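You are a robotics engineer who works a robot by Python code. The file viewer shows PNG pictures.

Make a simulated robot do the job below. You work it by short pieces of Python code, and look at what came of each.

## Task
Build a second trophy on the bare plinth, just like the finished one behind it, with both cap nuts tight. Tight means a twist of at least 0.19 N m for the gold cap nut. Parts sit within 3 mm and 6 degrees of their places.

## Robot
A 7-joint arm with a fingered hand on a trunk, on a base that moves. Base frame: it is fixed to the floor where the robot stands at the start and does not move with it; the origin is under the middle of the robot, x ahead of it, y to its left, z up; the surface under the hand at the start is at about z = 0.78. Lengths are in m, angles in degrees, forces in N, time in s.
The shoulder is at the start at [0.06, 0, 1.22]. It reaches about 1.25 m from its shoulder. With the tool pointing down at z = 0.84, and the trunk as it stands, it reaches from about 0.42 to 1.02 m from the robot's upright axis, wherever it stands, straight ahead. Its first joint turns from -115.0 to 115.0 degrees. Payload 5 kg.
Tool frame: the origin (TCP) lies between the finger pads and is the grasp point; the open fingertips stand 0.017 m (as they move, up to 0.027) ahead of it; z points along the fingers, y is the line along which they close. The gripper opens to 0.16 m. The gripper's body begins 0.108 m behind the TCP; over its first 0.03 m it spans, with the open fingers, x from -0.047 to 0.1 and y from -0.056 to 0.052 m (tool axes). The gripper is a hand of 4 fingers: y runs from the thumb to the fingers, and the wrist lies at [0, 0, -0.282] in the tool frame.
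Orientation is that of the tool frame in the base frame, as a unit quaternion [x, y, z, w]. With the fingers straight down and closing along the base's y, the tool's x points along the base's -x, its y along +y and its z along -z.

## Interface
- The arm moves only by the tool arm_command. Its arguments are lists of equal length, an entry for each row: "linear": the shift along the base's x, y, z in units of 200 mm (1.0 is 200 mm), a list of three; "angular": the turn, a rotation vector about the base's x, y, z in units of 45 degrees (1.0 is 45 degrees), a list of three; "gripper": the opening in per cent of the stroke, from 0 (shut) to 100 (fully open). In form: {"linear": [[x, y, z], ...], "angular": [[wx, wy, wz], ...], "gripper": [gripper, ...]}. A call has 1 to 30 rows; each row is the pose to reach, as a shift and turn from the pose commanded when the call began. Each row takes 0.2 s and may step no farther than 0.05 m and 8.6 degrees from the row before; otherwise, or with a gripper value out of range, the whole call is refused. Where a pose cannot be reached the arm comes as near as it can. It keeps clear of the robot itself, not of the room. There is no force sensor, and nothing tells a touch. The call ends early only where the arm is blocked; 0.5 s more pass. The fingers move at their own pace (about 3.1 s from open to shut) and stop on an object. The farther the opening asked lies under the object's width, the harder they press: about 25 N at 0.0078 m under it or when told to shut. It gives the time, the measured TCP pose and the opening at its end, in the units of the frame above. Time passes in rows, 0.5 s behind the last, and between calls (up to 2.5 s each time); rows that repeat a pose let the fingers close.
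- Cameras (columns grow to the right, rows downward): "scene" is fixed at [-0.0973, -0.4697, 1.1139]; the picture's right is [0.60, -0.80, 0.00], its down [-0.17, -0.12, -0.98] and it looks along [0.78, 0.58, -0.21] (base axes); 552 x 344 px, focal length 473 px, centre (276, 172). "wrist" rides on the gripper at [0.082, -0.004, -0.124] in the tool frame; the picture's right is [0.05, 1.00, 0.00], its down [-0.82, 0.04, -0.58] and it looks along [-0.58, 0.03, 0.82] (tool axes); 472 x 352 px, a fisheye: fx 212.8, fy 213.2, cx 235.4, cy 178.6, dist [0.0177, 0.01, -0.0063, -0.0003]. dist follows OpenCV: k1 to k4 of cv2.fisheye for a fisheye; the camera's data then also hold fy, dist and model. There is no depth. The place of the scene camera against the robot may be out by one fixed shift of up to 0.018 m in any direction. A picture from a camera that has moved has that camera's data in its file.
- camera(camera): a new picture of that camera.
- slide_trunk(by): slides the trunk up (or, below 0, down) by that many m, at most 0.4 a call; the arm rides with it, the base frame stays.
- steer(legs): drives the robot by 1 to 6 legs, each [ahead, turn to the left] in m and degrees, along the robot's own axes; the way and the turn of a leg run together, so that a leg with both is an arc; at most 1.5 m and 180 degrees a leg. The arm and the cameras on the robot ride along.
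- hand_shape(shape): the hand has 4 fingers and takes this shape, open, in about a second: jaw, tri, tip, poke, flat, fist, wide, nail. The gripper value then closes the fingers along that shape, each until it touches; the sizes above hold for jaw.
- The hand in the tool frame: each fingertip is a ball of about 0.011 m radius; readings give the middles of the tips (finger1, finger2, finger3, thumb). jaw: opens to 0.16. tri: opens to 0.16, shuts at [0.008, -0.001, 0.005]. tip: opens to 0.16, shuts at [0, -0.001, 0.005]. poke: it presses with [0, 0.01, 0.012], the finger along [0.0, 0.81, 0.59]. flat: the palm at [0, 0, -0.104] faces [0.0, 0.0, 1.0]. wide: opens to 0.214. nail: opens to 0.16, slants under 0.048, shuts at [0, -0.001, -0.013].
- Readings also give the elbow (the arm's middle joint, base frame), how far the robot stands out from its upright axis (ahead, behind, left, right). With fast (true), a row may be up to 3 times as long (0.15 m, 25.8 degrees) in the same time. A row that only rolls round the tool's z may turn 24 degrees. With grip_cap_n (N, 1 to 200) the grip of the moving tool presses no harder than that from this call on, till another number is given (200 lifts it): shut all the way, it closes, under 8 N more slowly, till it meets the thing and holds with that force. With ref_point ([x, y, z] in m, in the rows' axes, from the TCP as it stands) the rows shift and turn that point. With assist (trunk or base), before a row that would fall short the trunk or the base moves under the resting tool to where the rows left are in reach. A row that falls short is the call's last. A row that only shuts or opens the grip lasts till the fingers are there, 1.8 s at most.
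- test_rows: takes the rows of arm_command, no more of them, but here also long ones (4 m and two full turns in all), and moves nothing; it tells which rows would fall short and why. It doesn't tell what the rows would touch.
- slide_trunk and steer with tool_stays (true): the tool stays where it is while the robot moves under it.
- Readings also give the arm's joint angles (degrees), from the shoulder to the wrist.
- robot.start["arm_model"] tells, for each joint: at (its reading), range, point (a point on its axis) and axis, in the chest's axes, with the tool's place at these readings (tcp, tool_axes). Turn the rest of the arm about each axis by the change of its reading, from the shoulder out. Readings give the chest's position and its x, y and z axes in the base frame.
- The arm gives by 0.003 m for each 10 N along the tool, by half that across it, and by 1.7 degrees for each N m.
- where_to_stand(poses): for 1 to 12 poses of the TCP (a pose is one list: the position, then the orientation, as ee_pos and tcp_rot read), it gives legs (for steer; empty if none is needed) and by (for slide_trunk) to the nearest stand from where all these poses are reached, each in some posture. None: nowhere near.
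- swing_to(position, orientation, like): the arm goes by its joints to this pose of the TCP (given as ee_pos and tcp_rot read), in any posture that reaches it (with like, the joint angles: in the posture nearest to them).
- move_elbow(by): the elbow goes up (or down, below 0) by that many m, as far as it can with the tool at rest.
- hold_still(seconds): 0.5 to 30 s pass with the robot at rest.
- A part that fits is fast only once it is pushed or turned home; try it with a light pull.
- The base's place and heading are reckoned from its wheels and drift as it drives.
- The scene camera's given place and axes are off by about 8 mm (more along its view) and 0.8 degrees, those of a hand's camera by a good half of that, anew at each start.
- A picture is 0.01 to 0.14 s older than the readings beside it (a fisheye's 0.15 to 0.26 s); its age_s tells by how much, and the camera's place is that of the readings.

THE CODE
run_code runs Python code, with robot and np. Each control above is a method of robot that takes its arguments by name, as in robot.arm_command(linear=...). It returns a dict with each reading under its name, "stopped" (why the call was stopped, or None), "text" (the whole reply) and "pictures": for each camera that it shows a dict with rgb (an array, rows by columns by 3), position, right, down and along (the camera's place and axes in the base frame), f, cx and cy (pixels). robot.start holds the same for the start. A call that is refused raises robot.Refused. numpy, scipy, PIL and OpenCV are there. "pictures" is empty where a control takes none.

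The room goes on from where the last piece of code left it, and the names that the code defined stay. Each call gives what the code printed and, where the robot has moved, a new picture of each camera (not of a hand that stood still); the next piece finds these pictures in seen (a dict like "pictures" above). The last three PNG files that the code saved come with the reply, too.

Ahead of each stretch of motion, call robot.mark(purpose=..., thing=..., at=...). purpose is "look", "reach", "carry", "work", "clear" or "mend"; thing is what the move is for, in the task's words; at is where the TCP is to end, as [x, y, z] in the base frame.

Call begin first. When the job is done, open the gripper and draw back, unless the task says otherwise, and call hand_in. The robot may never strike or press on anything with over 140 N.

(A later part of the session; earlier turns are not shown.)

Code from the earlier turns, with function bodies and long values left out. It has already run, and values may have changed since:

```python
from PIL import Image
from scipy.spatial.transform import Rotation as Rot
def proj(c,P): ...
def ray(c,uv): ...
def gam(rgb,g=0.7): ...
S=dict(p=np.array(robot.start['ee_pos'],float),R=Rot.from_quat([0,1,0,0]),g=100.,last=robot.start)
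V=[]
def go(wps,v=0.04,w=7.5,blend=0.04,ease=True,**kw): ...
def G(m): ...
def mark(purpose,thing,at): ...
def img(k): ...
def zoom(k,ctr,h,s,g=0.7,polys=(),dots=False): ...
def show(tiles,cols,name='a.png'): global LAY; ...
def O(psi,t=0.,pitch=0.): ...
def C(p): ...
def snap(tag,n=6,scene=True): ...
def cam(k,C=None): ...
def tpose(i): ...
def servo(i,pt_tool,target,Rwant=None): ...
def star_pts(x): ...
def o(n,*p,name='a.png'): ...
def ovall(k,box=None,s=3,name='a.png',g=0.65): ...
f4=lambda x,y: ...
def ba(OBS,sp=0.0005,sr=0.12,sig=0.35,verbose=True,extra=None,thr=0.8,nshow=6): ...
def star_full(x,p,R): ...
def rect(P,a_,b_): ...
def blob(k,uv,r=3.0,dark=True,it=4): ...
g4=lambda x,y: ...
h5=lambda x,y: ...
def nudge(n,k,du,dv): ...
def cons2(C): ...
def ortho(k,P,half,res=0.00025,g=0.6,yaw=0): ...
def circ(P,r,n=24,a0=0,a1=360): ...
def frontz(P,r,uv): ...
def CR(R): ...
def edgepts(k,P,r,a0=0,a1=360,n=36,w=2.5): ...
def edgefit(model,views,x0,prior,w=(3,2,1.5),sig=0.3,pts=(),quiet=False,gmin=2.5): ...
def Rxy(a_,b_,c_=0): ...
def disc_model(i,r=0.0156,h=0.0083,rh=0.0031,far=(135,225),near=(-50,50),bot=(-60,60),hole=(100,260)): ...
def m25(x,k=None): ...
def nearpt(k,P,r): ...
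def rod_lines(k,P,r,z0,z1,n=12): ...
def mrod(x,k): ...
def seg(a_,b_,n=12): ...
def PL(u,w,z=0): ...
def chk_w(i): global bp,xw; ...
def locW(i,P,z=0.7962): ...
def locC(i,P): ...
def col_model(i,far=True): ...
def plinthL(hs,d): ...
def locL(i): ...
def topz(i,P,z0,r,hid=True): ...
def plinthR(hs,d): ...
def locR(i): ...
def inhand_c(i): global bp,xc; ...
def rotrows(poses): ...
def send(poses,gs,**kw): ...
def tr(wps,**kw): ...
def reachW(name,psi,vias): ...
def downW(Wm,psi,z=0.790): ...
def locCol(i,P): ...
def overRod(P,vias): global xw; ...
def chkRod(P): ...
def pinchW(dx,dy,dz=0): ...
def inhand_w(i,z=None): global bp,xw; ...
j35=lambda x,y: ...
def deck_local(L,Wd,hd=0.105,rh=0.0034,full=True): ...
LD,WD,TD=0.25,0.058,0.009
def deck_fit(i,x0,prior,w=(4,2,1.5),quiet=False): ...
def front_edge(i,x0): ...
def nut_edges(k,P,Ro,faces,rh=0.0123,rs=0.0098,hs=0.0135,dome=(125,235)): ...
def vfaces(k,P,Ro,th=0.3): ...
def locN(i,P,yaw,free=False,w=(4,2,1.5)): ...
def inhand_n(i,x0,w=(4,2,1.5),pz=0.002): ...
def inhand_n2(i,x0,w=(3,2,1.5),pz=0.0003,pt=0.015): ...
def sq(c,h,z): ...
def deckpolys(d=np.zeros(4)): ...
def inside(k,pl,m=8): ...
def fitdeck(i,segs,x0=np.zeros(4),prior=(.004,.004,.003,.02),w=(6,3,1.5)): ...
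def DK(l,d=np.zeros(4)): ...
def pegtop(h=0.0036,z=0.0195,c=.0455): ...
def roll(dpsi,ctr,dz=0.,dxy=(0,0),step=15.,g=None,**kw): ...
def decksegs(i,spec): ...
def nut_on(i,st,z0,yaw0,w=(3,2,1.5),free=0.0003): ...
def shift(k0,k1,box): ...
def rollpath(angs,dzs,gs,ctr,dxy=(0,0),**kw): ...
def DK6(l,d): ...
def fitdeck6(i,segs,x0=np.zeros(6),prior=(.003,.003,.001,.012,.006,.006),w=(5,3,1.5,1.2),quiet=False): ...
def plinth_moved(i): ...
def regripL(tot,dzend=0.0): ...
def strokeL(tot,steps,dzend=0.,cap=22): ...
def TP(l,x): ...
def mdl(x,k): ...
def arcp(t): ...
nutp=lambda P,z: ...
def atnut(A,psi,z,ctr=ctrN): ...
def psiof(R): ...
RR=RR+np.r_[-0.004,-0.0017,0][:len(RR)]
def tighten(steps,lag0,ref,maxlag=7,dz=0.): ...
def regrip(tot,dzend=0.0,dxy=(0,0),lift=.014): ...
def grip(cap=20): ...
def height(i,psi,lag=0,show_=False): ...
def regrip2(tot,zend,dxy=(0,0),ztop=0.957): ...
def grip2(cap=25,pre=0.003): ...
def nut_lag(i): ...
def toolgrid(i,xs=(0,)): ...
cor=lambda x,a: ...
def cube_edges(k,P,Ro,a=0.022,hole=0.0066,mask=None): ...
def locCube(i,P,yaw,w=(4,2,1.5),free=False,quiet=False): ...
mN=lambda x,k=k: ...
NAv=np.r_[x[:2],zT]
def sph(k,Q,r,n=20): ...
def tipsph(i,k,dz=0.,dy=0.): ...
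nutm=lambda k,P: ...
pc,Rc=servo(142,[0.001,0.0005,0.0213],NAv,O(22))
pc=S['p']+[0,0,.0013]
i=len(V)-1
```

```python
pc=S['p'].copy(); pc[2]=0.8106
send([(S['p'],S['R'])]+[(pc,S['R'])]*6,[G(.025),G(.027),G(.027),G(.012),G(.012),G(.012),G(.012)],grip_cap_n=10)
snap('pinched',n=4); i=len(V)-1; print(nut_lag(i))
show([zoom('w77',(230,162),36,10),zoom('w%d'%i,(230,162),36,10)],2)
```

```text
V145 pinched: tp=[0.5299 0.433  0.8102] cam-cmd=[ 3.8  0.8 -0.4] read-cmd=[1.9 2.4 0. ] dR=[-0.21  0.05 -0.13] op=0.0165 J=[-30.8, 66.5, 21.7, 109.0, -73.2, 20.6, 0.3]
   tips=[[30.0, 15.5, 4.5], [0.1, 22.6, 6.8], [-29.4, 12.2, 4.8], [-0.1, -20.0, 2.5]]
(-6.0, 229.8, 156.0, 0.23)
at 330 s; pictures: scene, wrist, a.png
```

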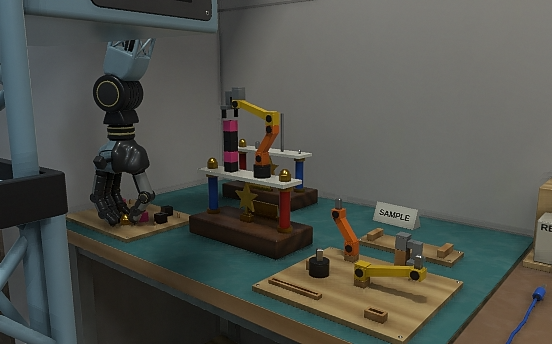

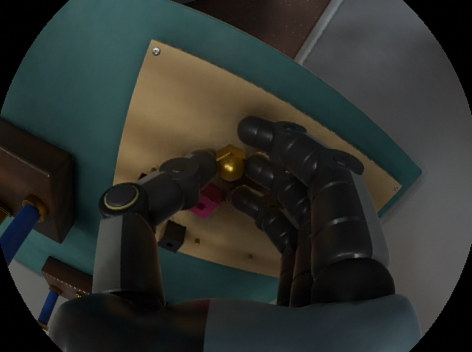

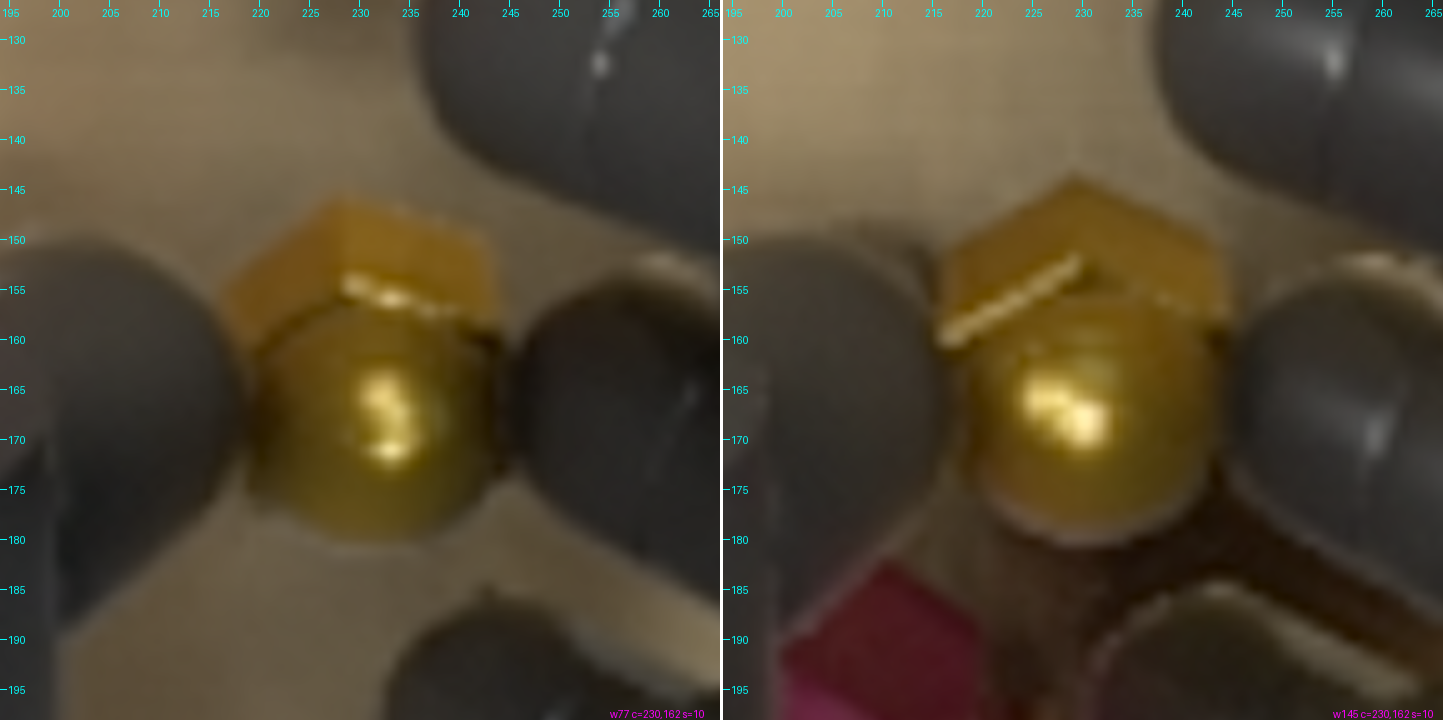

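```python
mark('carry','gold cap nut',[RR[0],RR[1],0.948])
P_=S['p'].copy(); send([(P_+[0,0,d],S['R']) for d in(.003,.008,.013)],[G(.012)]*3)
snap('nut A lifted'); i=len(V)-1; print(nut_lag(i))
xa,_,m=inhand_n2(i,np.array([0.0,0.0015,0.0224,0,0,-0.05]))
show([zoom('w145',(230,162),36,10),zoom('w%d'%i,(230,162),36,10,polys=m,dots=True)],2)
```

```text
V146 nut A lifted: tp=[0.5297 0.433  0.8226] cam-cmd=[ 3.6  0.9 -1. ] read-cmd=[ 2.6  1.9 -1.2] dR=[-0.3  -0.02 -0.03] op=0.0155 J=[-30.2, 65.2, 22.5, 109.8, -72.2, 21.2, -0.6]
   tips=[[30.4, 15.2, 4.9], [0.2, 23.1, 6.8], [-29.9, 11.5, 4.5], [0.1, -19.7, 2.8]]
(-6.0, 230.2, 156.0, 0.22)
edgefit rms 0.82 x [ 0.0005  0.0028  0.0222  0.0144  0.0153 -0.1783] sd [0.0002 0.0002 0.0003 0.0131 0.0118 0.0268]
at 331 s; pictures: scene, wrist, a.png
```

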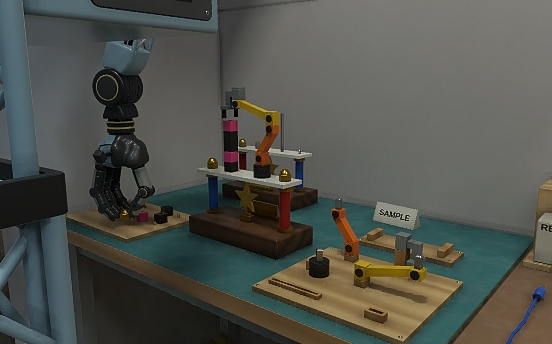

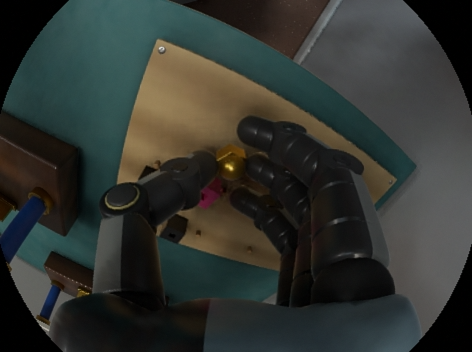

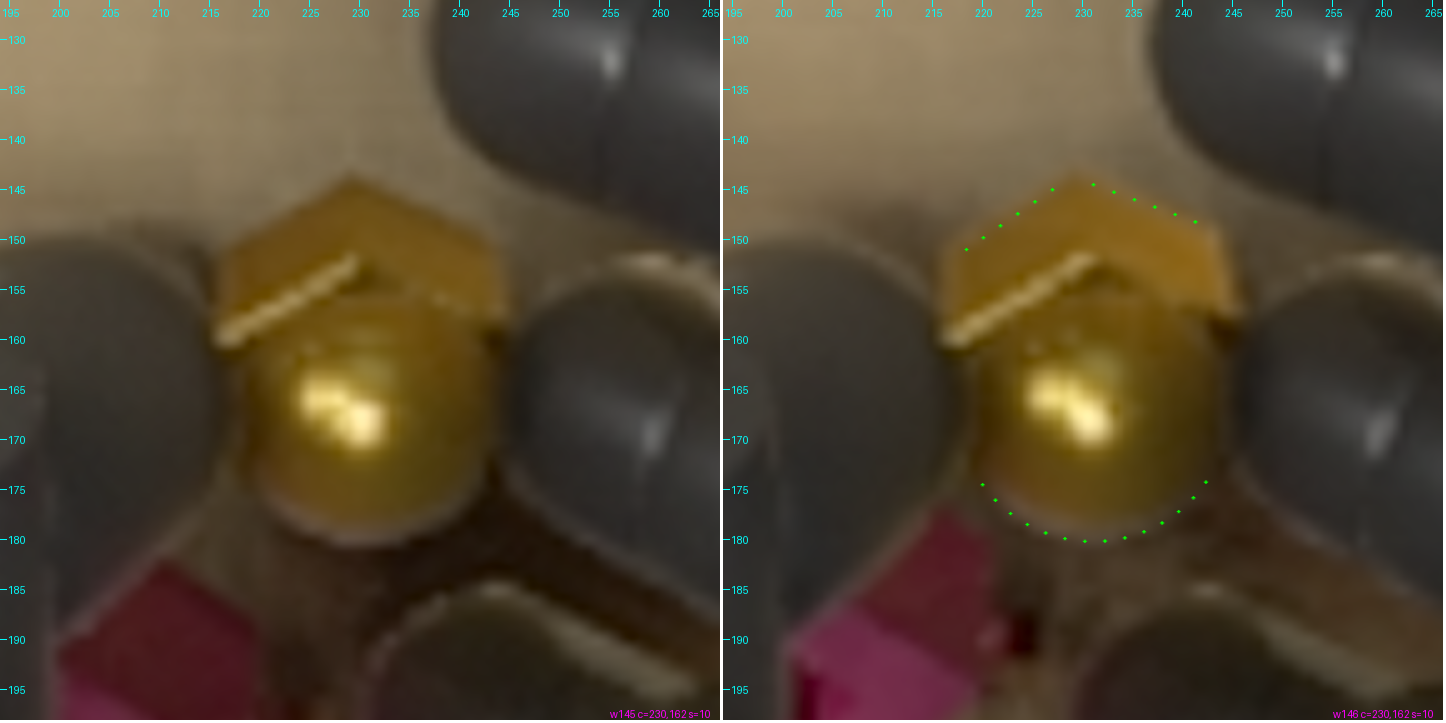

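```python
def tri2(k1,u1,k2,u2):
    A=np.zeros((3,3));b=np.zeros(3); ds=[]
    for k,u in((k1,u1),(k2,u2)):
        c_=cam(k); d=np.ravel(ray(c_,np.array(u,float))); d/=np.linalg.norm(d); M=np.eye(3)-np.outer(d,d); A+=M; b+=M@c_['position']; ds.append((M,c_['position']))
    P=np.linalg.solve(A,b); return P,[round(1000*np.linalg.norm(M@(P-o)),1) for M,o in ds]
p,R=tpose(77)
for n,uw,us in[('f1 knuckle',(339.6,161.3),(98.6,186.0)),('thumb ring',(122,198),(135,175.5))]:
    P,e=tri2('w77',uw,'s77',us); print(n,(R.inv().apply(P-p)*1000).round(1),e)
show([zoom('w77',(340,161),30,10),zoom('w77',(122,198),30,10),zoom('s77',(115,185),30,10)],3)
S['off']=np.array([0.002,0.0018,-0.0007])
Rw=O(-62); pt=np.r_[RR[:2],0.953]-Rw.apply(xa[:3])
wps=[(C([0.54,0.44,0.93]),None,None),(C([0.79,0.43,1.06]),CR(O(-30)),None),(C(pt*[1,1,0]+[-.012,0.0,1.075]),CR(Rw),None),(C(pt+[0,0,0.03]),None,None),(C(pt),None,None)]
print(tr(wps),pt)
```

```text
f1 knuckle [ 41.2  52.6 -43.6] [np.float64(1.7), np.float64(1.7)]
thumb ring [ 11.3 -58.  -44.6] [np.float64(0.2), np.float64(0.2)]
every row is in reach (20 rows) [0.9247 0.217  0.9752]
at 331 s; pictures: scene, wrist, a.png
```

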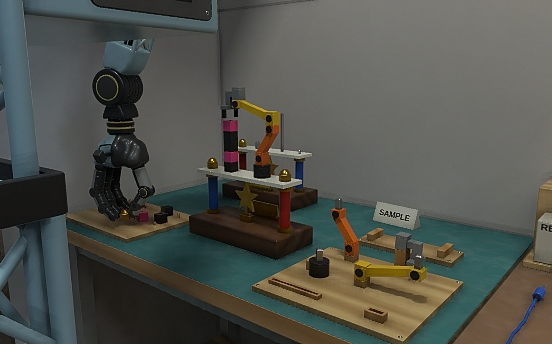

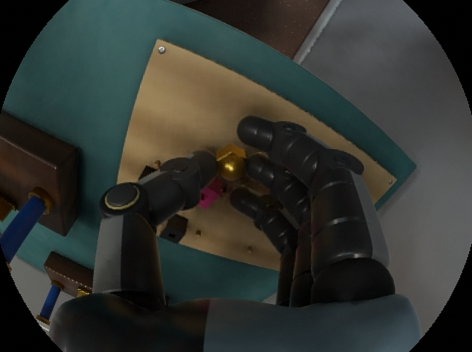

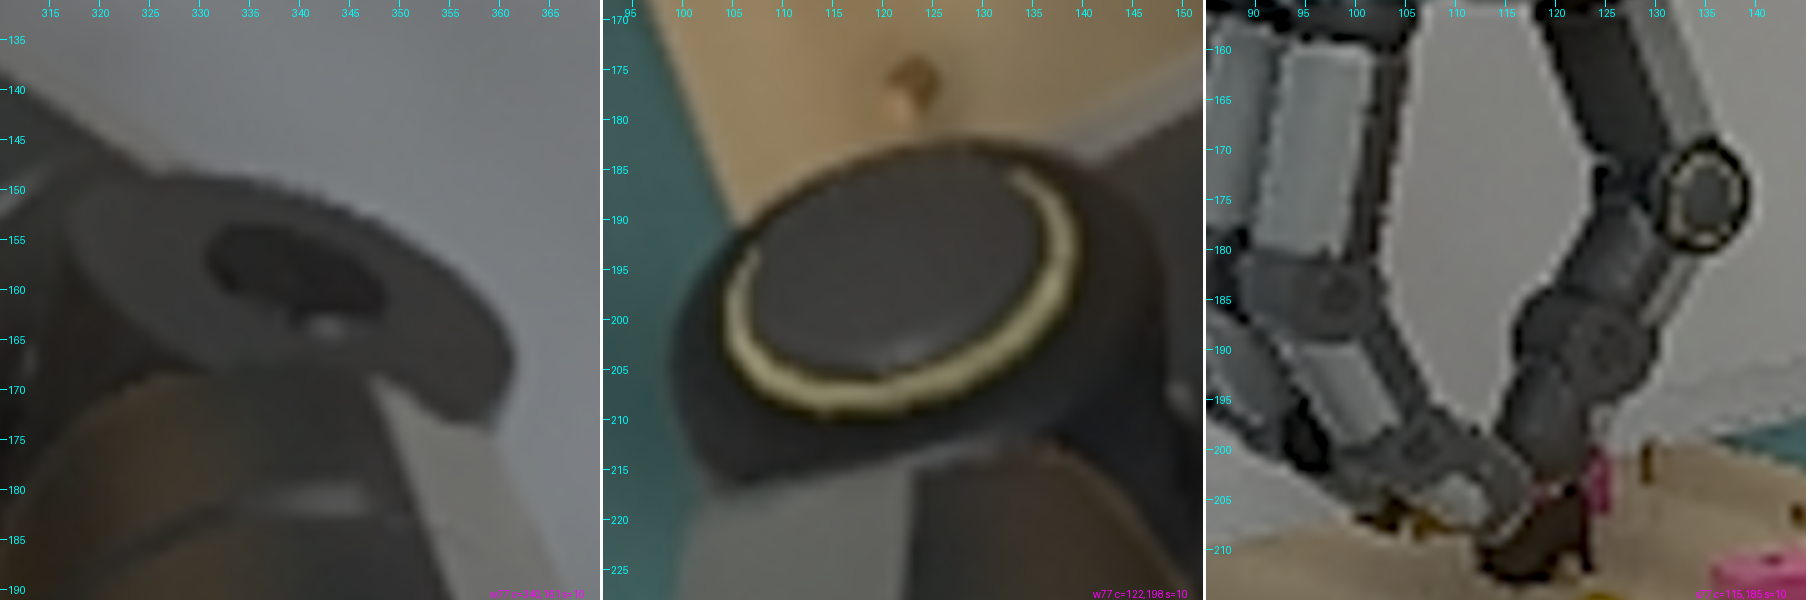

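```python
go(wps)
snap('nut A over right stud'); i=len(V)-1; print(nut_lag(i))
c4=np.r_[RR[:2],.93]
show([zoom('w%d'%i,(232,145),30,14,polys=deckpolys(),dots=True),zoom('s%d'%i,c4+[0,0,.02],21,20,polys=deckpolys(),dots=True)],2)
Image.fromarray(gam(np.array(img('w%d'%i)),0.7).astype(np.uint8)).resize((1416,1056),Image.LANCZOS).save('b.png')
```

```text
V147 nut A over right stud: tp=[0.9257 0.215  0.9753] cam-cmd=[ 3.  -0.2 -0.6] read-cmd=[ 3.4 -0.6 -0.2] dR=[-0.23  0.28  0.27] op=0.0127 J=[-0.1, 63.7, 26.5, 76.8, -32.7, 47.6, 8.2]
   tips=[[30.0, 13.9, 5.3], [0.4, 21.6, 6.4], [-29.9, 11.5, 4.5], [-0.3, -20.2, 4.6]]
(-6.0, 228.9, 155.4, 0.24)
at 336 s; pictures: scene, wrist, a.png, b.png
```

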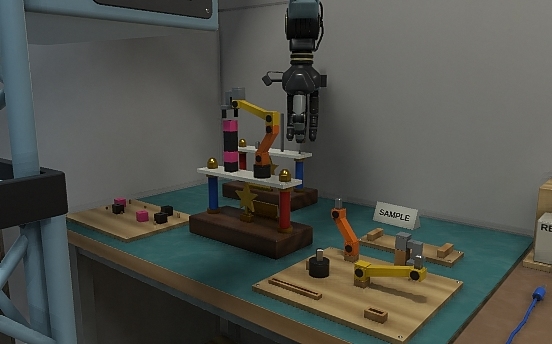

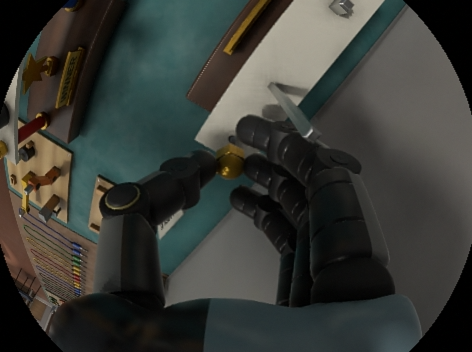

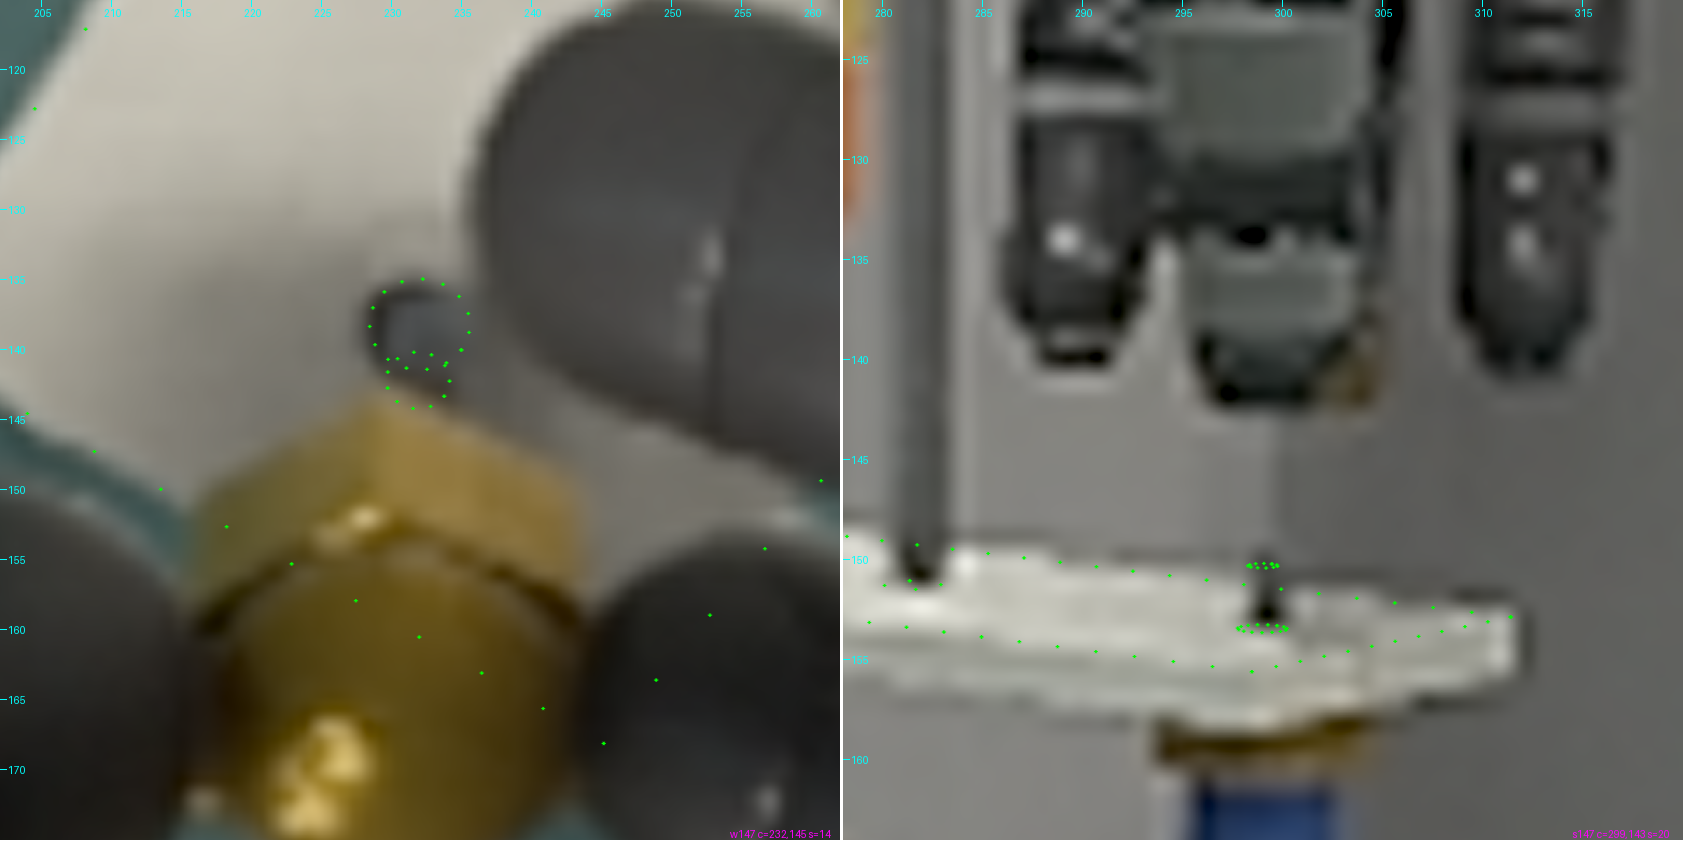

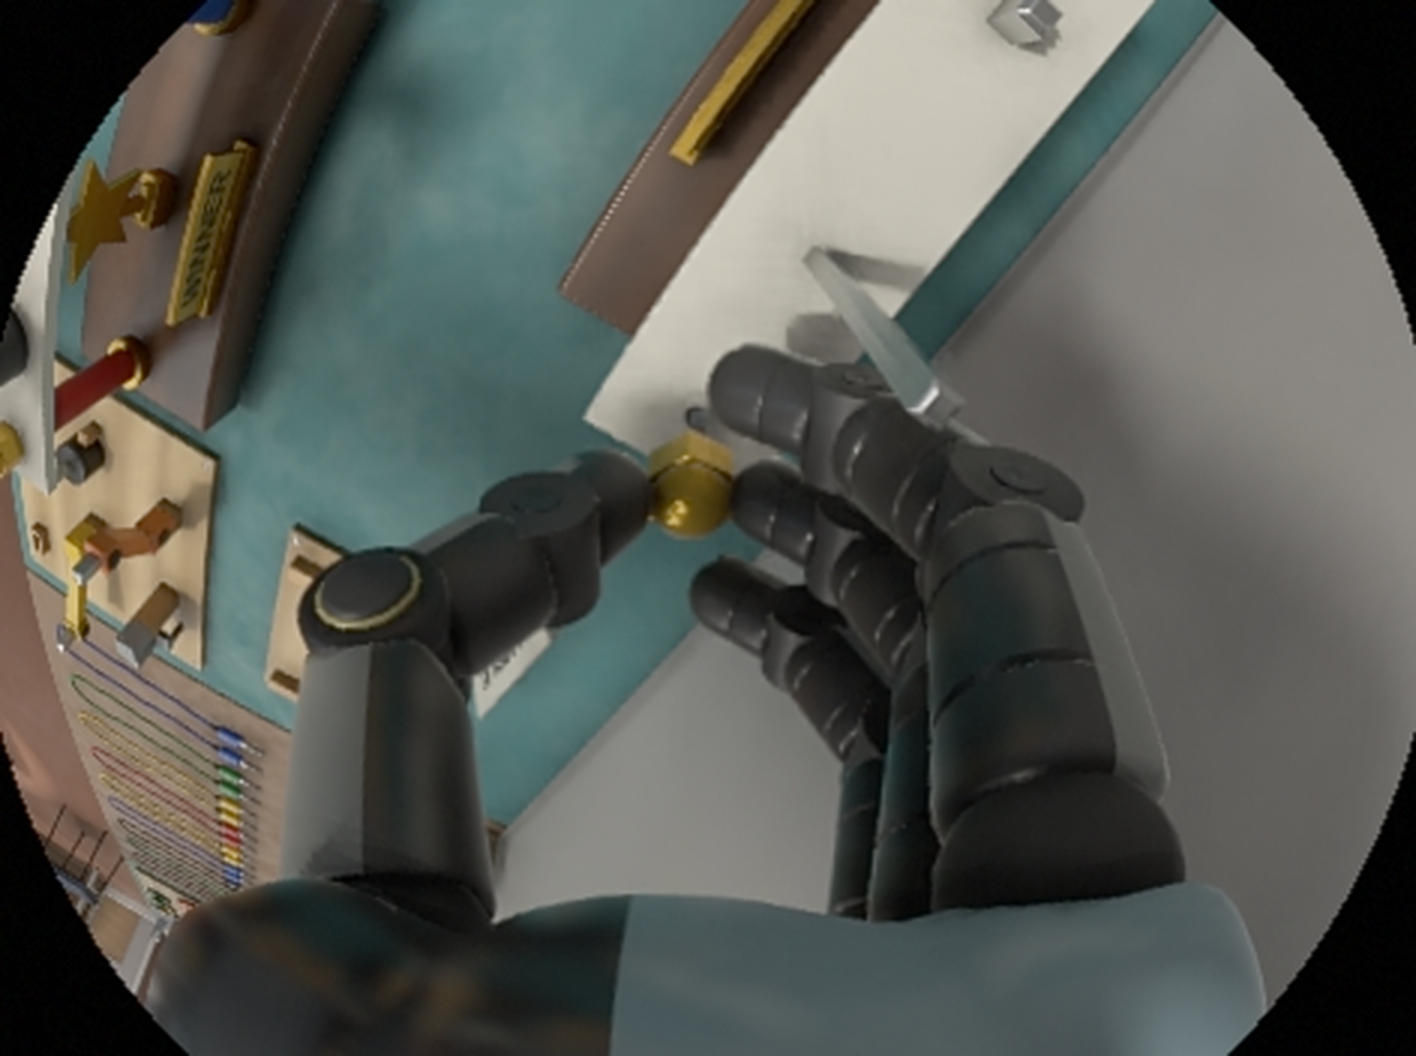

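```python
sg=decksegs(147,[('-x',-.122,.03),('+x',-.03,.05),('-y',-.027,-.012)])
xd,md=fitdeck(147,sg,x0=[0,0,0,0],prior=(.003,.003,.001,.01),w=(3,2,1.5))
st=DK([0,-.105,0],xd); xa2,(Pn,Rn),m=inhand_n2(147,np.r_[xa[:2],0.023,0,0,xa[5]],w=(2,1.5))
print(st,Pn,proj(cam('w147'),st),xa2)
show([zoom('w147',(230,155),30,14,polys=deckpolys(xd)+m,dots=True),zoom('w146',(230,155),30,14)],2)
```

```text
edgefit rms 0.34 x [ 0.0004 -0.0008 -0.0006 -0.0018] sd [0.0001 0.0003 0.0003 0.0012]
edgefit rms 1.00 x [ 0.0007  0.0024  0.0234  0.0032 -0.037  -0.0748] sd [0.0002 0.0002 0.0003 0.013  0.0115 0.0285]
[0.9271 0.2182 0.9212] [0.9274 0.2167 0.952 ] [[231.7256 138.6867]] [ 0.0007  0.0024  0.0234  0.0032 -0.037  -0.0748]
at 336 s; pictures: a.png
```

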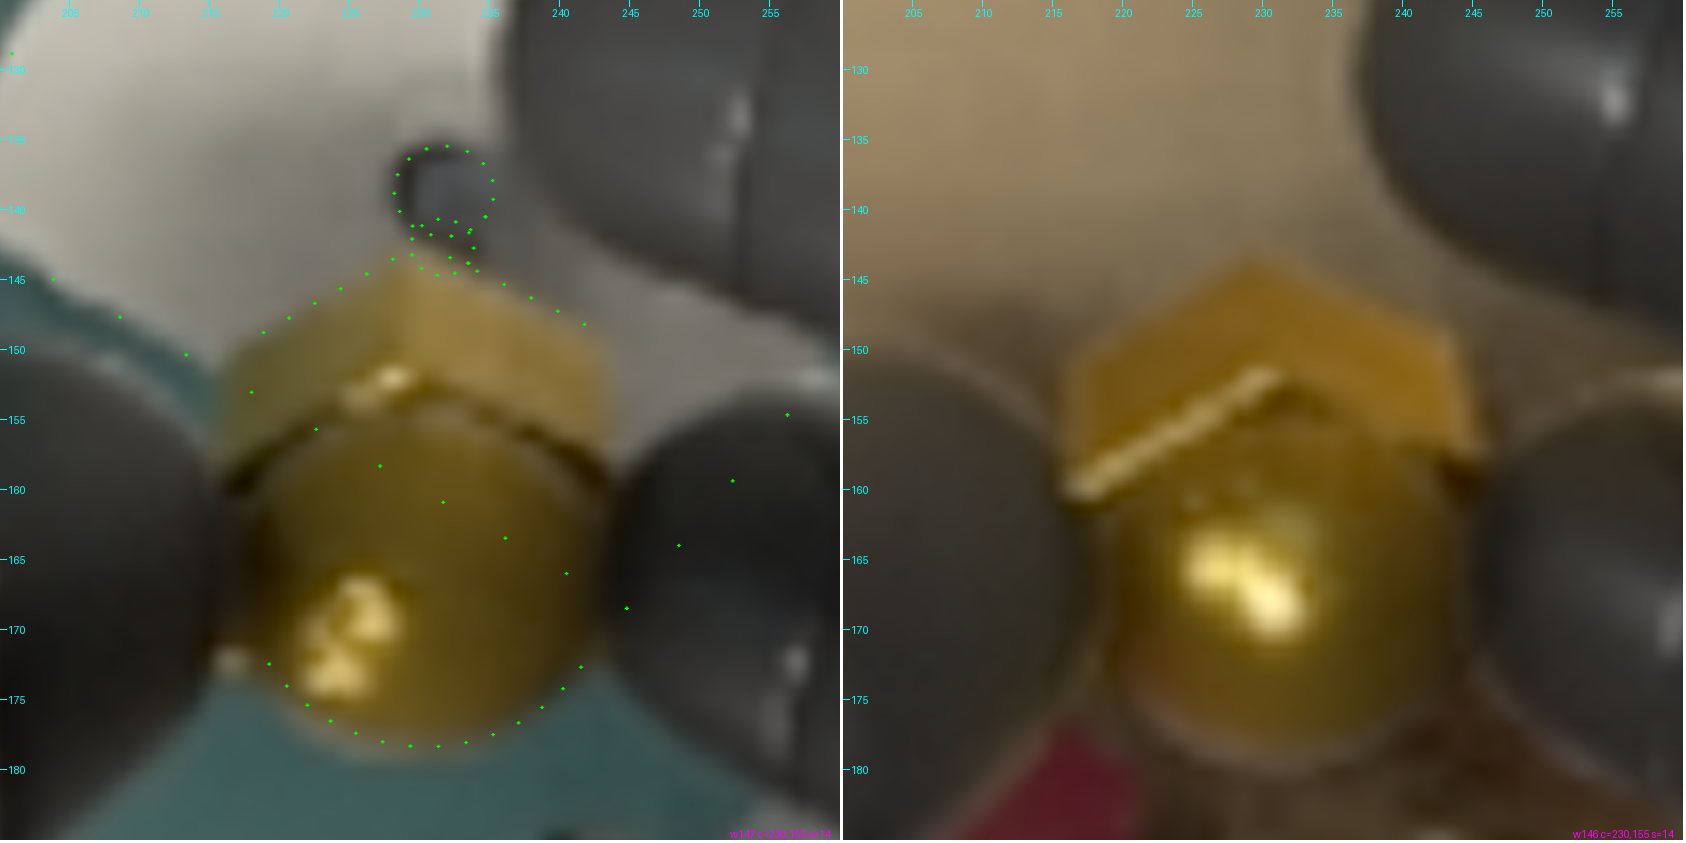

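```python
xa=np.array([0.0005,0.002,0.0232]); pc,Rc=servo(147,xa,st+[0,0,0.0036],O(-61)); print(pc-S['p'])
go([(pc+[0,0,0.013],Rc,None),(pc,None,None)],v=0.006,blend=0.002)
snap('nut A on stud'); i=len(V)-1; print(nut_lag(i))
sg=decksegs(i,[('-x',-.11,.03),('+x',-.04,.03)])+[seg([WD/2*.9,-.125,0],[WD/2*.5,-.125,0],3)][:0]
xd,md=fitdeck(i,sg,x0=xd,prior=(.003,.001,.001,.01),w=(3,2,1.5))
xa2,(Pn,Rn),m=inhand_n2(i,np.r_[xa,0,0,-.07],w=(2,1.5)); print(DK([0,-.105,0],xd),Pn)
show([zoom('w%d'%i,(240,140),52,8,polys=deckpolys(xd)+m,dots=True),zoom('s%d'%i,c4+[0,0,.02],21,20,polys=deckpolys(),dots=True)],2)
```

```text
[-0.0002  0.0018 -0.0273]
V148 nut A on stud: tp=[0.9273 0.2182 0.9528] cam-cmd=[4.8 1.2 4.1] read-cmd=[4.6 0.4 5.5] dR=[ 0.03  0.02 -0.28] op=0.0139 J=[-0.6, 65.3, 25.7, 76.6, -33.3, 45.2, 8.2]
   tips=[[30.6, 15.0, 4.8], [0.2, 19.0, 5.3], [-30.2, 12.3, 5.5], [0.2, -17.6, 3.4]]
(-3.0, 229.3, 151.9, 0.32)
edgefit rms 0.36 x [ 0.0009 -0.0008 -0.0006 -0.0032] sd [0.0001 0.001  0.0003 0.0012]
edgefit rms 0.71 x [ 0.0026  0.0026  0.0232  0.0009 -0.0016  0.144 ] sd [0.0002 0.0002 0.0003 0.0137 0.0124 0.0385]
[0.9275 0.2182 0.9212] [0.9284 0.2219 0.9296]
at 338 s; pictures: scene, wrist, a.png
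```

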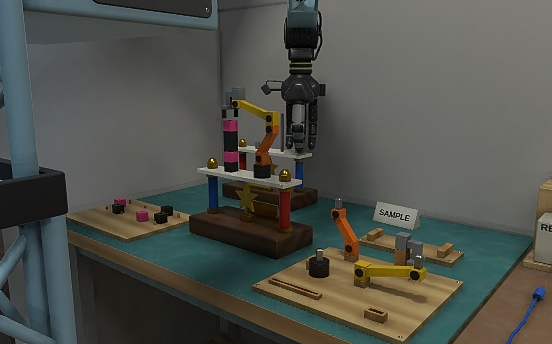

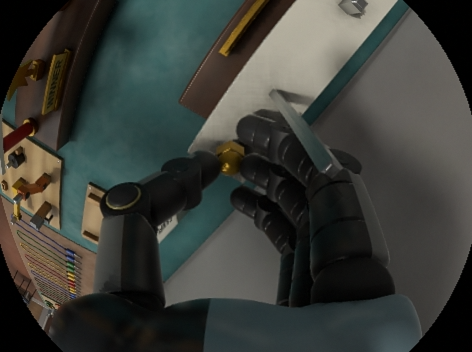

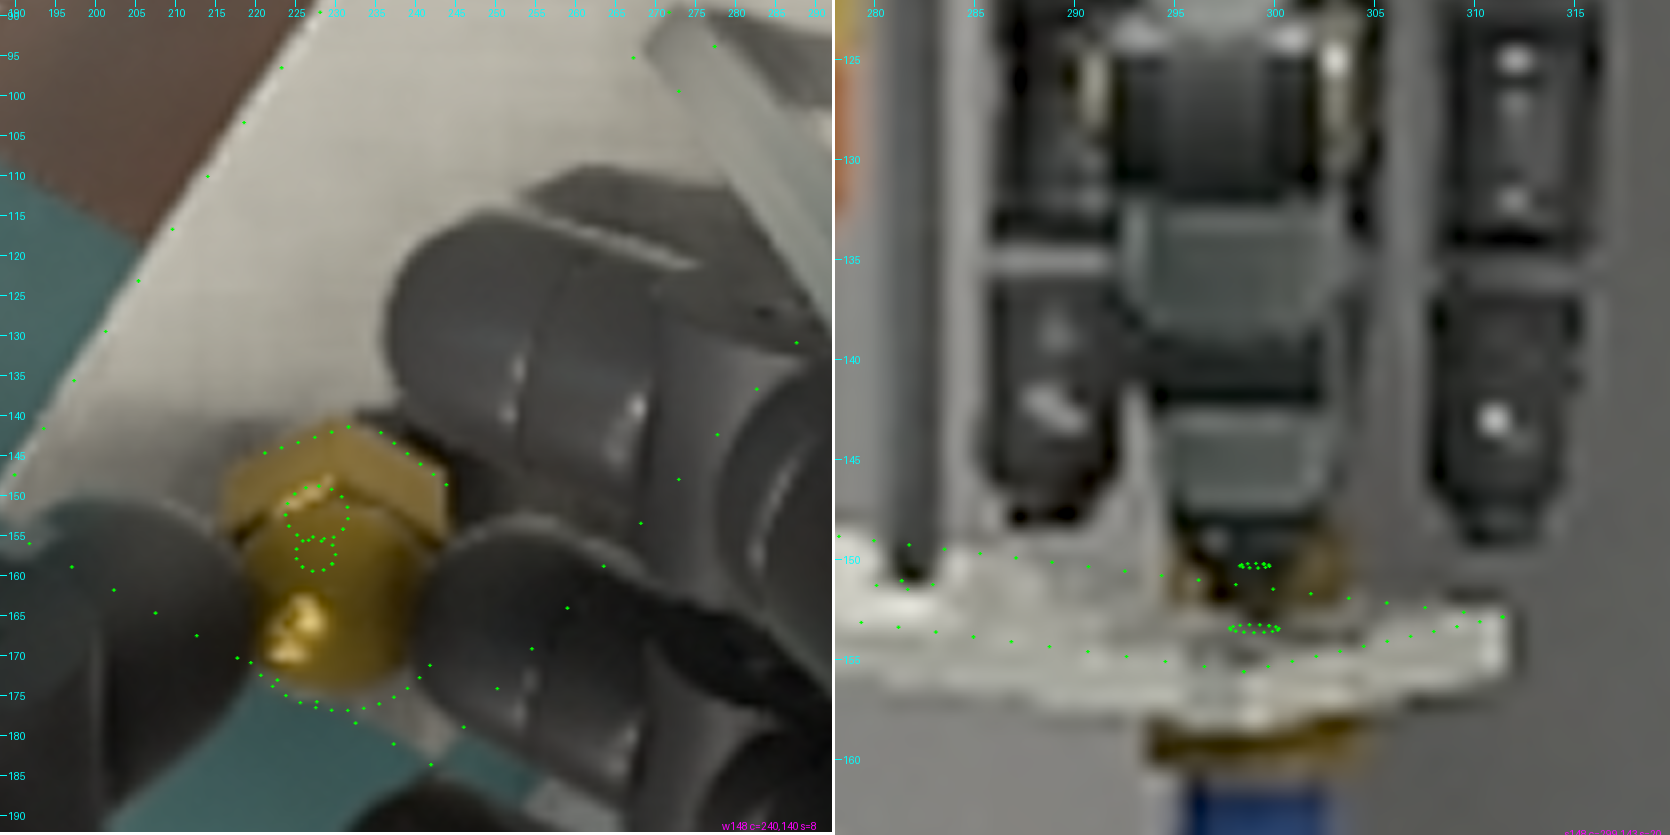

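```python
mark('work','gold cap nut',[RR[0],RR[1],0.946])
send([(S['p']+[0,0,.001],S['R']),(S['p'],S['R']),(S['p'],S['R'])],[G(.026),G(.033),G(.033)])
snap('open on stud'); i=len(V)-1; print(nut_lag(i))
sg=decksegs(i,[('-x',-.11,.03),('+x',-.04,.03),('-y',.008,.016),('-y',-.018,-.013)])
xd,md=fitdeck(i,sg,x0=xd,prior=(.003,.002,.001,.01),w=(3,2,1.5)); st=DK([0,-.105,0],xd); p,R=tpose(i)
x,m=nut_on(i,st,0.004,-61+180-4,free=0.0007); print(x,np.degrees(x[1]), 'in tool',R.inv().apply(st+np.r_[x[2:4],x[0]]-p),'stud in tool',R.inv().apply(st-p))
show([zoom('w%d'%i,(230,158),35,12,polys=deckpolys(xd)+m,dots=True),zoom('s%d'%i,c4+[0,0,.02],21,20,polys=deckpolys(),dots=True)],2)
```

```text
V149 open on stud: tp=[0.9257 0.2164 0.9472] cam-cmd=[ 3.2 -0.7 -1.4] read-cmd=[4.  1.1 0.7] dR=[-0.12  0.19 -0.16] op=0.028 J=[-0.6, 65.6, 25.6, 76.5, -33.3, 45.2, 8.2]
   tips=[[30.6, 21.1, 6.2], [0.2, 27.1, 6.2], [-30.1, 22.5, 5.5], [0.2, -26.0, 4.2]]
(-2.0, 229.7, 154.9, 0.29)
edgefit rms 0.58 x [-0.0002 -0.0022 -0.0025 -0.001 ] sd [0.0001 0.0002 0.0002 0.0012]
edgefit rms 1.14 x [0.0021 2.0997 0.0019 0.0011] sd [0.0006 0.042  0.0002 0.0003]
[0.0021 2.0997 0.0019 0.0011] 120.3055368496074 in tool [-0.      0.0031  0.0258] stud in tool [-0.0001  0.0009  0.0279]
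at 339 s; pictures: scene, wrist, a.png
```

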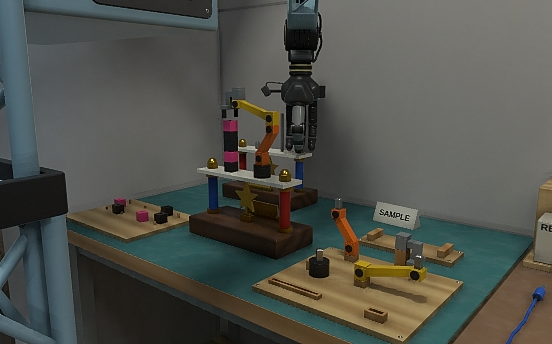

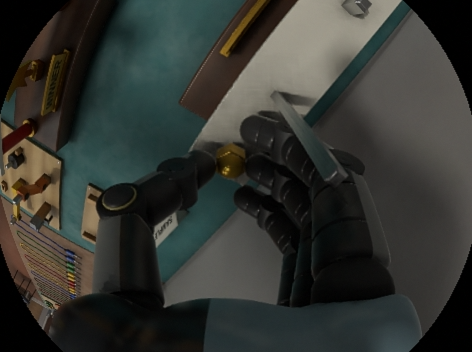

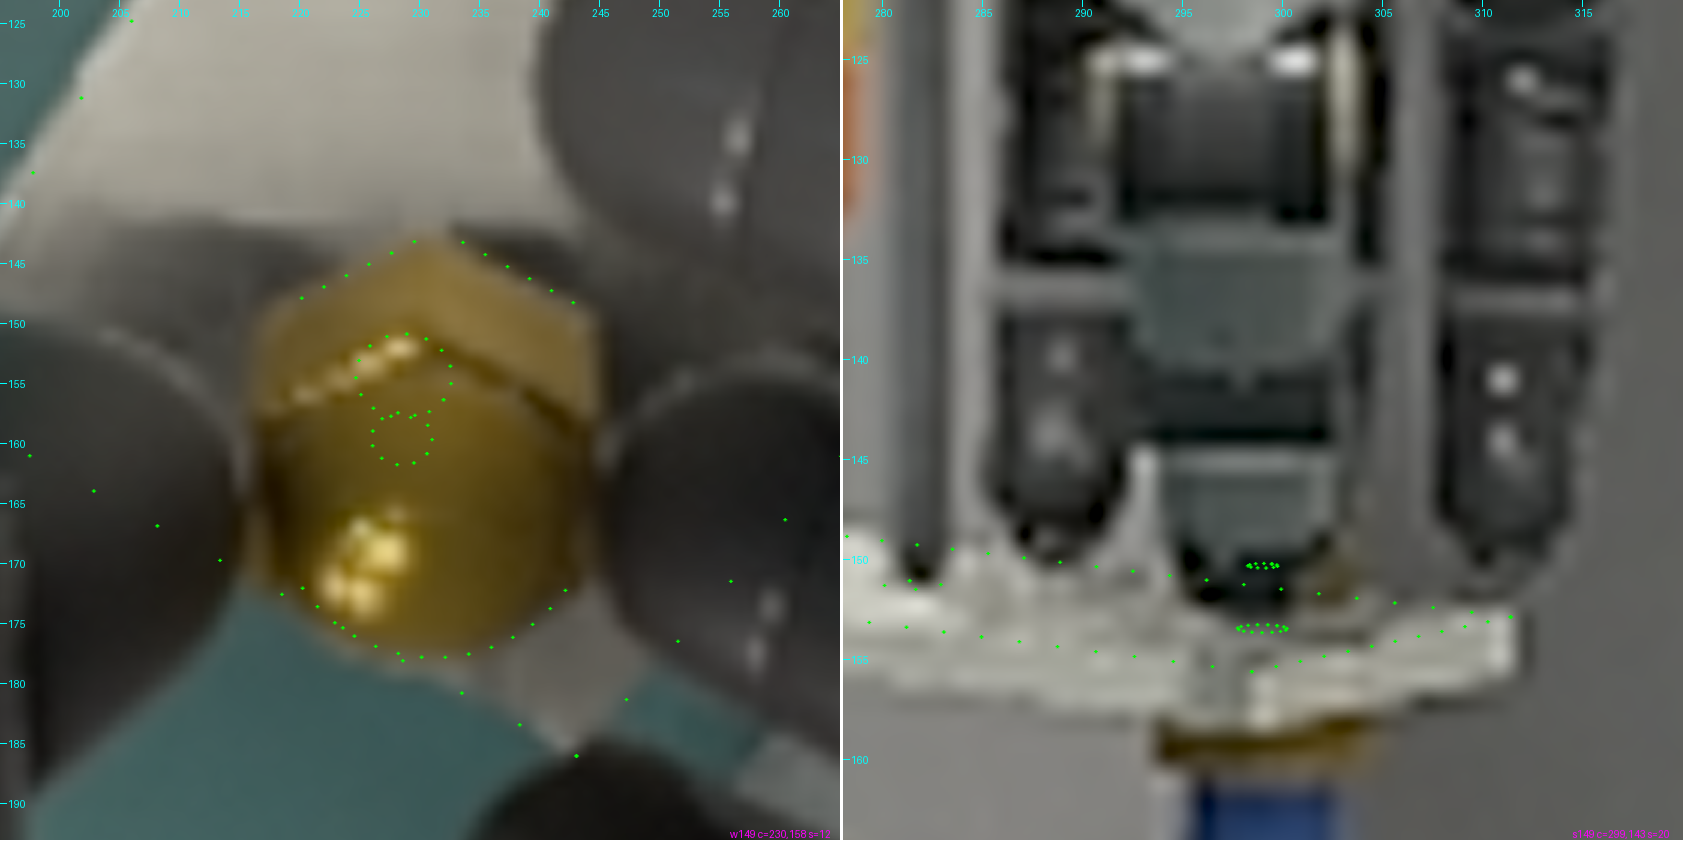

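```python
ctrN=(0.0,0.0018)
pc=S['p']+S['R'].apply([0,0.0008,0]); pc[2]=0.9458
send([(pc,S['R'])]*3,[G(.031),G(.013),G(.013)],grip_cap_n=10)
t=np.array(S['last']['fingertips']); print((t*1000).round(1).tolist())
snap('pinch',n=3); i0=len(V)-1; print(nut_lag(i0))
if t[1,1]-t[3,1]<0.0445:
    roll(-97,ctrN,step=16)
    snap('stroke 1'); i=len(V)-1; print(nut_lag(i),shift('s147','s%d'%i,(298,183,324,210)))
show([zoom('w%d'%i0,(230,158),35,8),zoom('w%d'%i,(230,158),35,8),zoom('s%d'%i,c4+[0,0,.03],28,10,polys=deckpolys(),dots=True)],3)
```

```text
[[30.3, 14.7, 4.9], [-0.3, 21.8, 5.7], [-29.6, 14.7, 4.5], [0.4, -20.4, 3.1]]
V150 pinch: tp=[0.925  0.218  0.9443] cam-cmd=[ 1.8  0.6 -1.5] read-cmd=[ 3.4  1.3 -0.9] dR=[-0.02  0.34 -0.23] op=0.0184 J=[-0.8, 66.0, 25.5, 76.2, -33.3, 45.1, 8.1]
   tips=[[30.3, 14.7, 4.9], [-0.3, 21.8, 5.7], [-29.6, 14.7, 4.5], [0.4, -20.4, 3.1]]
(-2.0, 229.1, 158.6, 0.27)
V151 stroke 1: tp=[0.9271 0.2207 0.9451] cam-cmd=[ 3.   0.8 -0.7] read-cmd=[ 2.9  2.3 -1.1] dR=[0.34 0.03 0.24] op=0.0158 J=[-13.1, 62.9, 4.5, 76.3, -5.4, 40.5, 87.4]
   tips=[[29.8, 12.6, 3.7], [-0.4, 21.8, 7.2], [-30.2, 11.5, 4.7], [-0.2, -19.9, 4.3]]
(-8.0, 230.2, 158.9, 0.35) (array([0.  , 0.05]), 0.9824)
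at 342 s; pictures: scene, wrist, a.png
```

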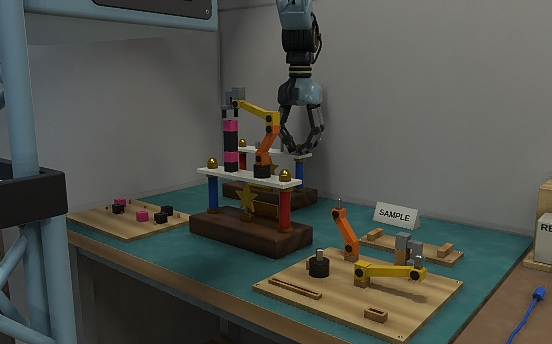

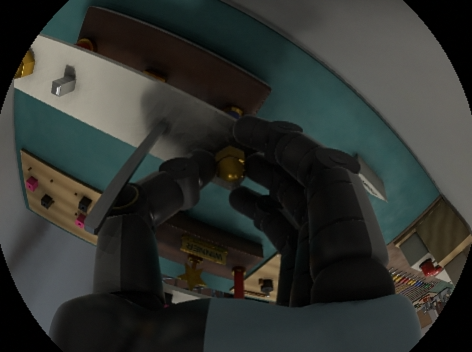

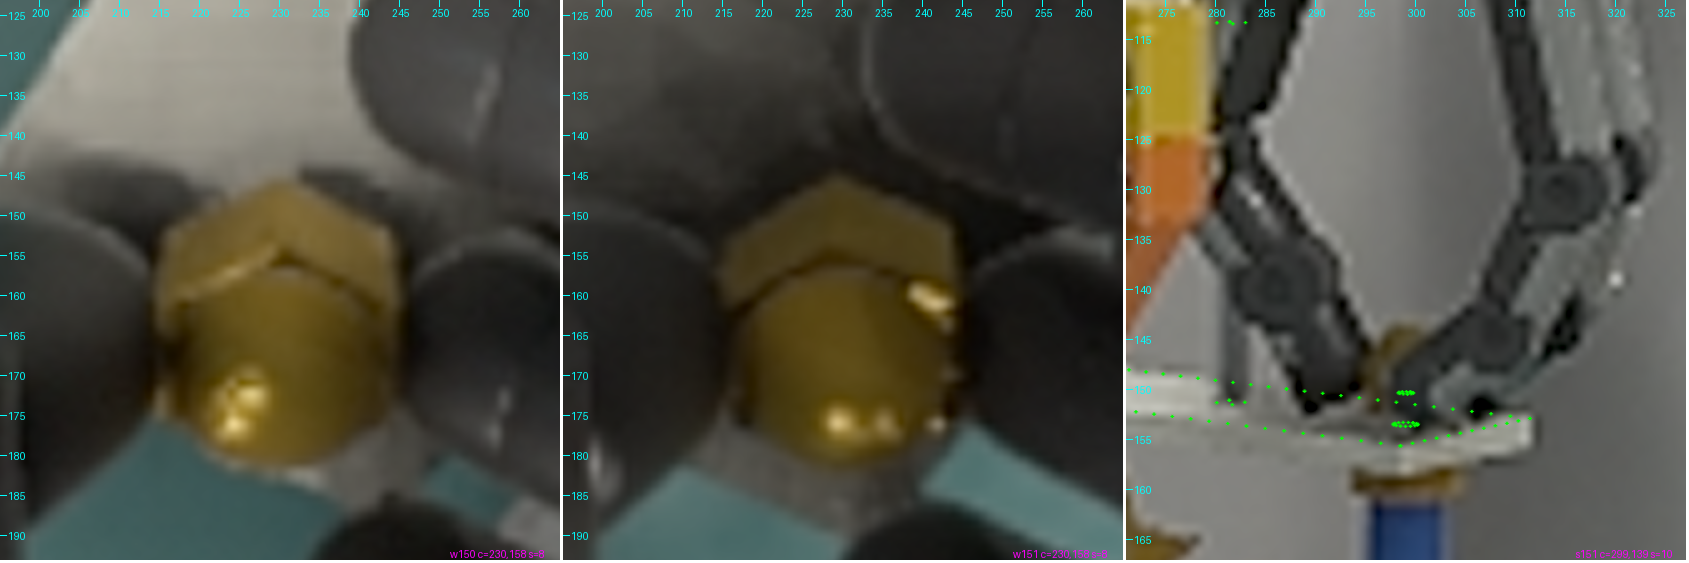

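```python
def cycle(back,fwd,dz=0.,gopen=.034,gshut=.013,cap=10):
    a_back=list(back*np.array([.13,.36,.6,.84,1.])); a_fwd=list(back-fwd*np.array([.1,.29,.5,.71,.9,1.]))
    angs=[0]+a_back+[back]+a_fwd; gs=[gopen]*5+[gopen-.004]+[gshut]*7
    dzs=[0]+list(dz*np.linspace(.2,1,5))+[dz]*7
    c3=np.r_[ctrN,0]; A=S['p']+S['R'].apply(c3); ps=[]
    for a,d in zip(angs,dzs):
        R=S['R']*Rot.from_euler('z',-a,degrees=True); ps.append((A-R.apply(c3)+[0,0,d],R))
    return send(ps,[G(g) for g in gs],grip_cap_n=cap)
def wrap60(a): return (a+30)%60-30
TOT=91.; lastlag=-8.; iref=151
def run_cycles(n,back=99,fwd=99,dz=0.):
    global TOT,lastlag
    i0=len(V)
    for q in range(n):
        cycle(back,fwd,dz if q==0 else 0); snap('stroke',n=3); i=len(V)-1; lag=nut_lag(i); pm=shift('s%d'%iref,'s%d'%i,(298,183,324,210))[0]
        slip=wrap60(lag[0]-wrap60(lastlag+back)); adv=fwd+slip; TOT+=adv; lastlag=lag[0]
        zerr=(V[i]['p']-S['p'])[2]; print('   lag',lag,'slip',slip,'total',TOT,'plinth',pm)
        if slip<-22 or slip>22 or abs(lag[1]-230)>2.5 or abs(lag[2]-157)>4 or abs(pm).max()>0.35 or zerr>0.003: print('stop'); break
    show([zoom('w%d'%j,(230,160),30,6) for j in range(i0,i+1)][-10:],5)
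run_cycles(1,back=98,fwd=99)
```

```text
V152 stroke: tp=[0.9274 0.2207 0.9452] cam-cmd=[ 3.2  0.8 -0.6] read-cmd=[ 3.9  1.6 -2. ] dR=[0.34 0.09 0.18] op=0.015 J=[-13.3, 63.1, 4.3, 76.1, -5.0, 40.7, 88.3]
   tips=[[30.0, 14.2, 5.0], [-0.6, 19.8, 6.1], [-30.1, 14.1, 5.5], [0.3, -16.5, 3.2]]
   lag (16.0, 231.5, 160.0, 0.27) slip -14.0 total 176.0 plinth [-0.03 -0.  ]
at 347 s; pictures: scene, wrist, a.png
```

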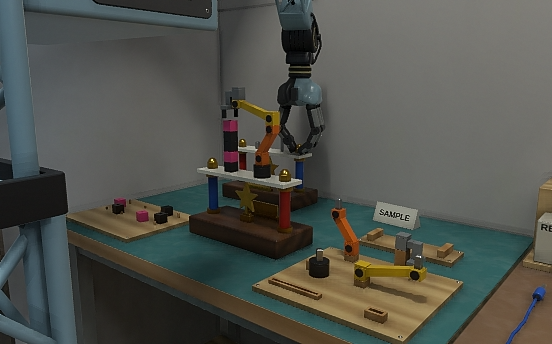

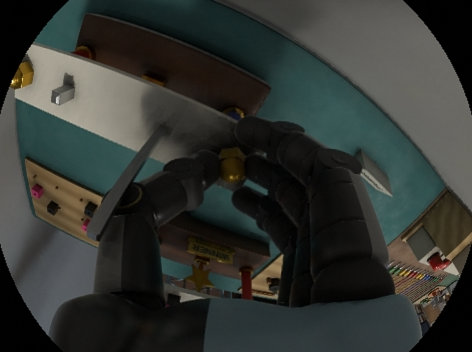

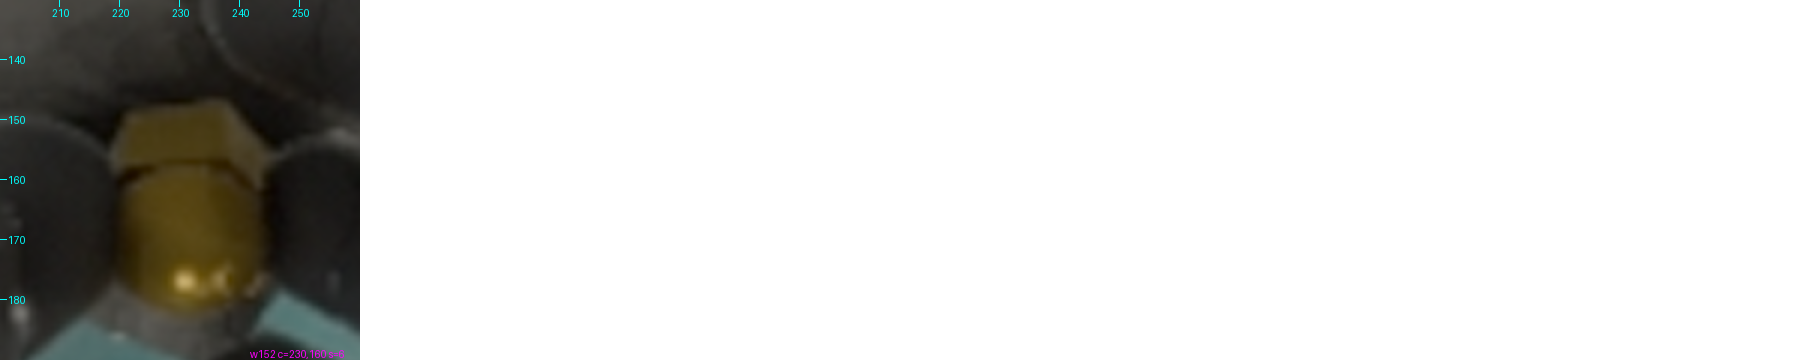

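```python
show([zoom('w151',(230,162),35,10,g=.5,polys=tipsph(151,'w151'),dots=True),zoom('w152',(230,162),35,10,g=.5,polys=tipsph(152,'w152'),dots=True),zoom('s151',c4+[0,0,.008],14,25,polys=deckpolys(),dots=True),zoom('s152',c4+[0,0,.008],14,25,polys=deckpolys(),dots=True)],2)
```

```text
at 347 s; pictures: a.png
```

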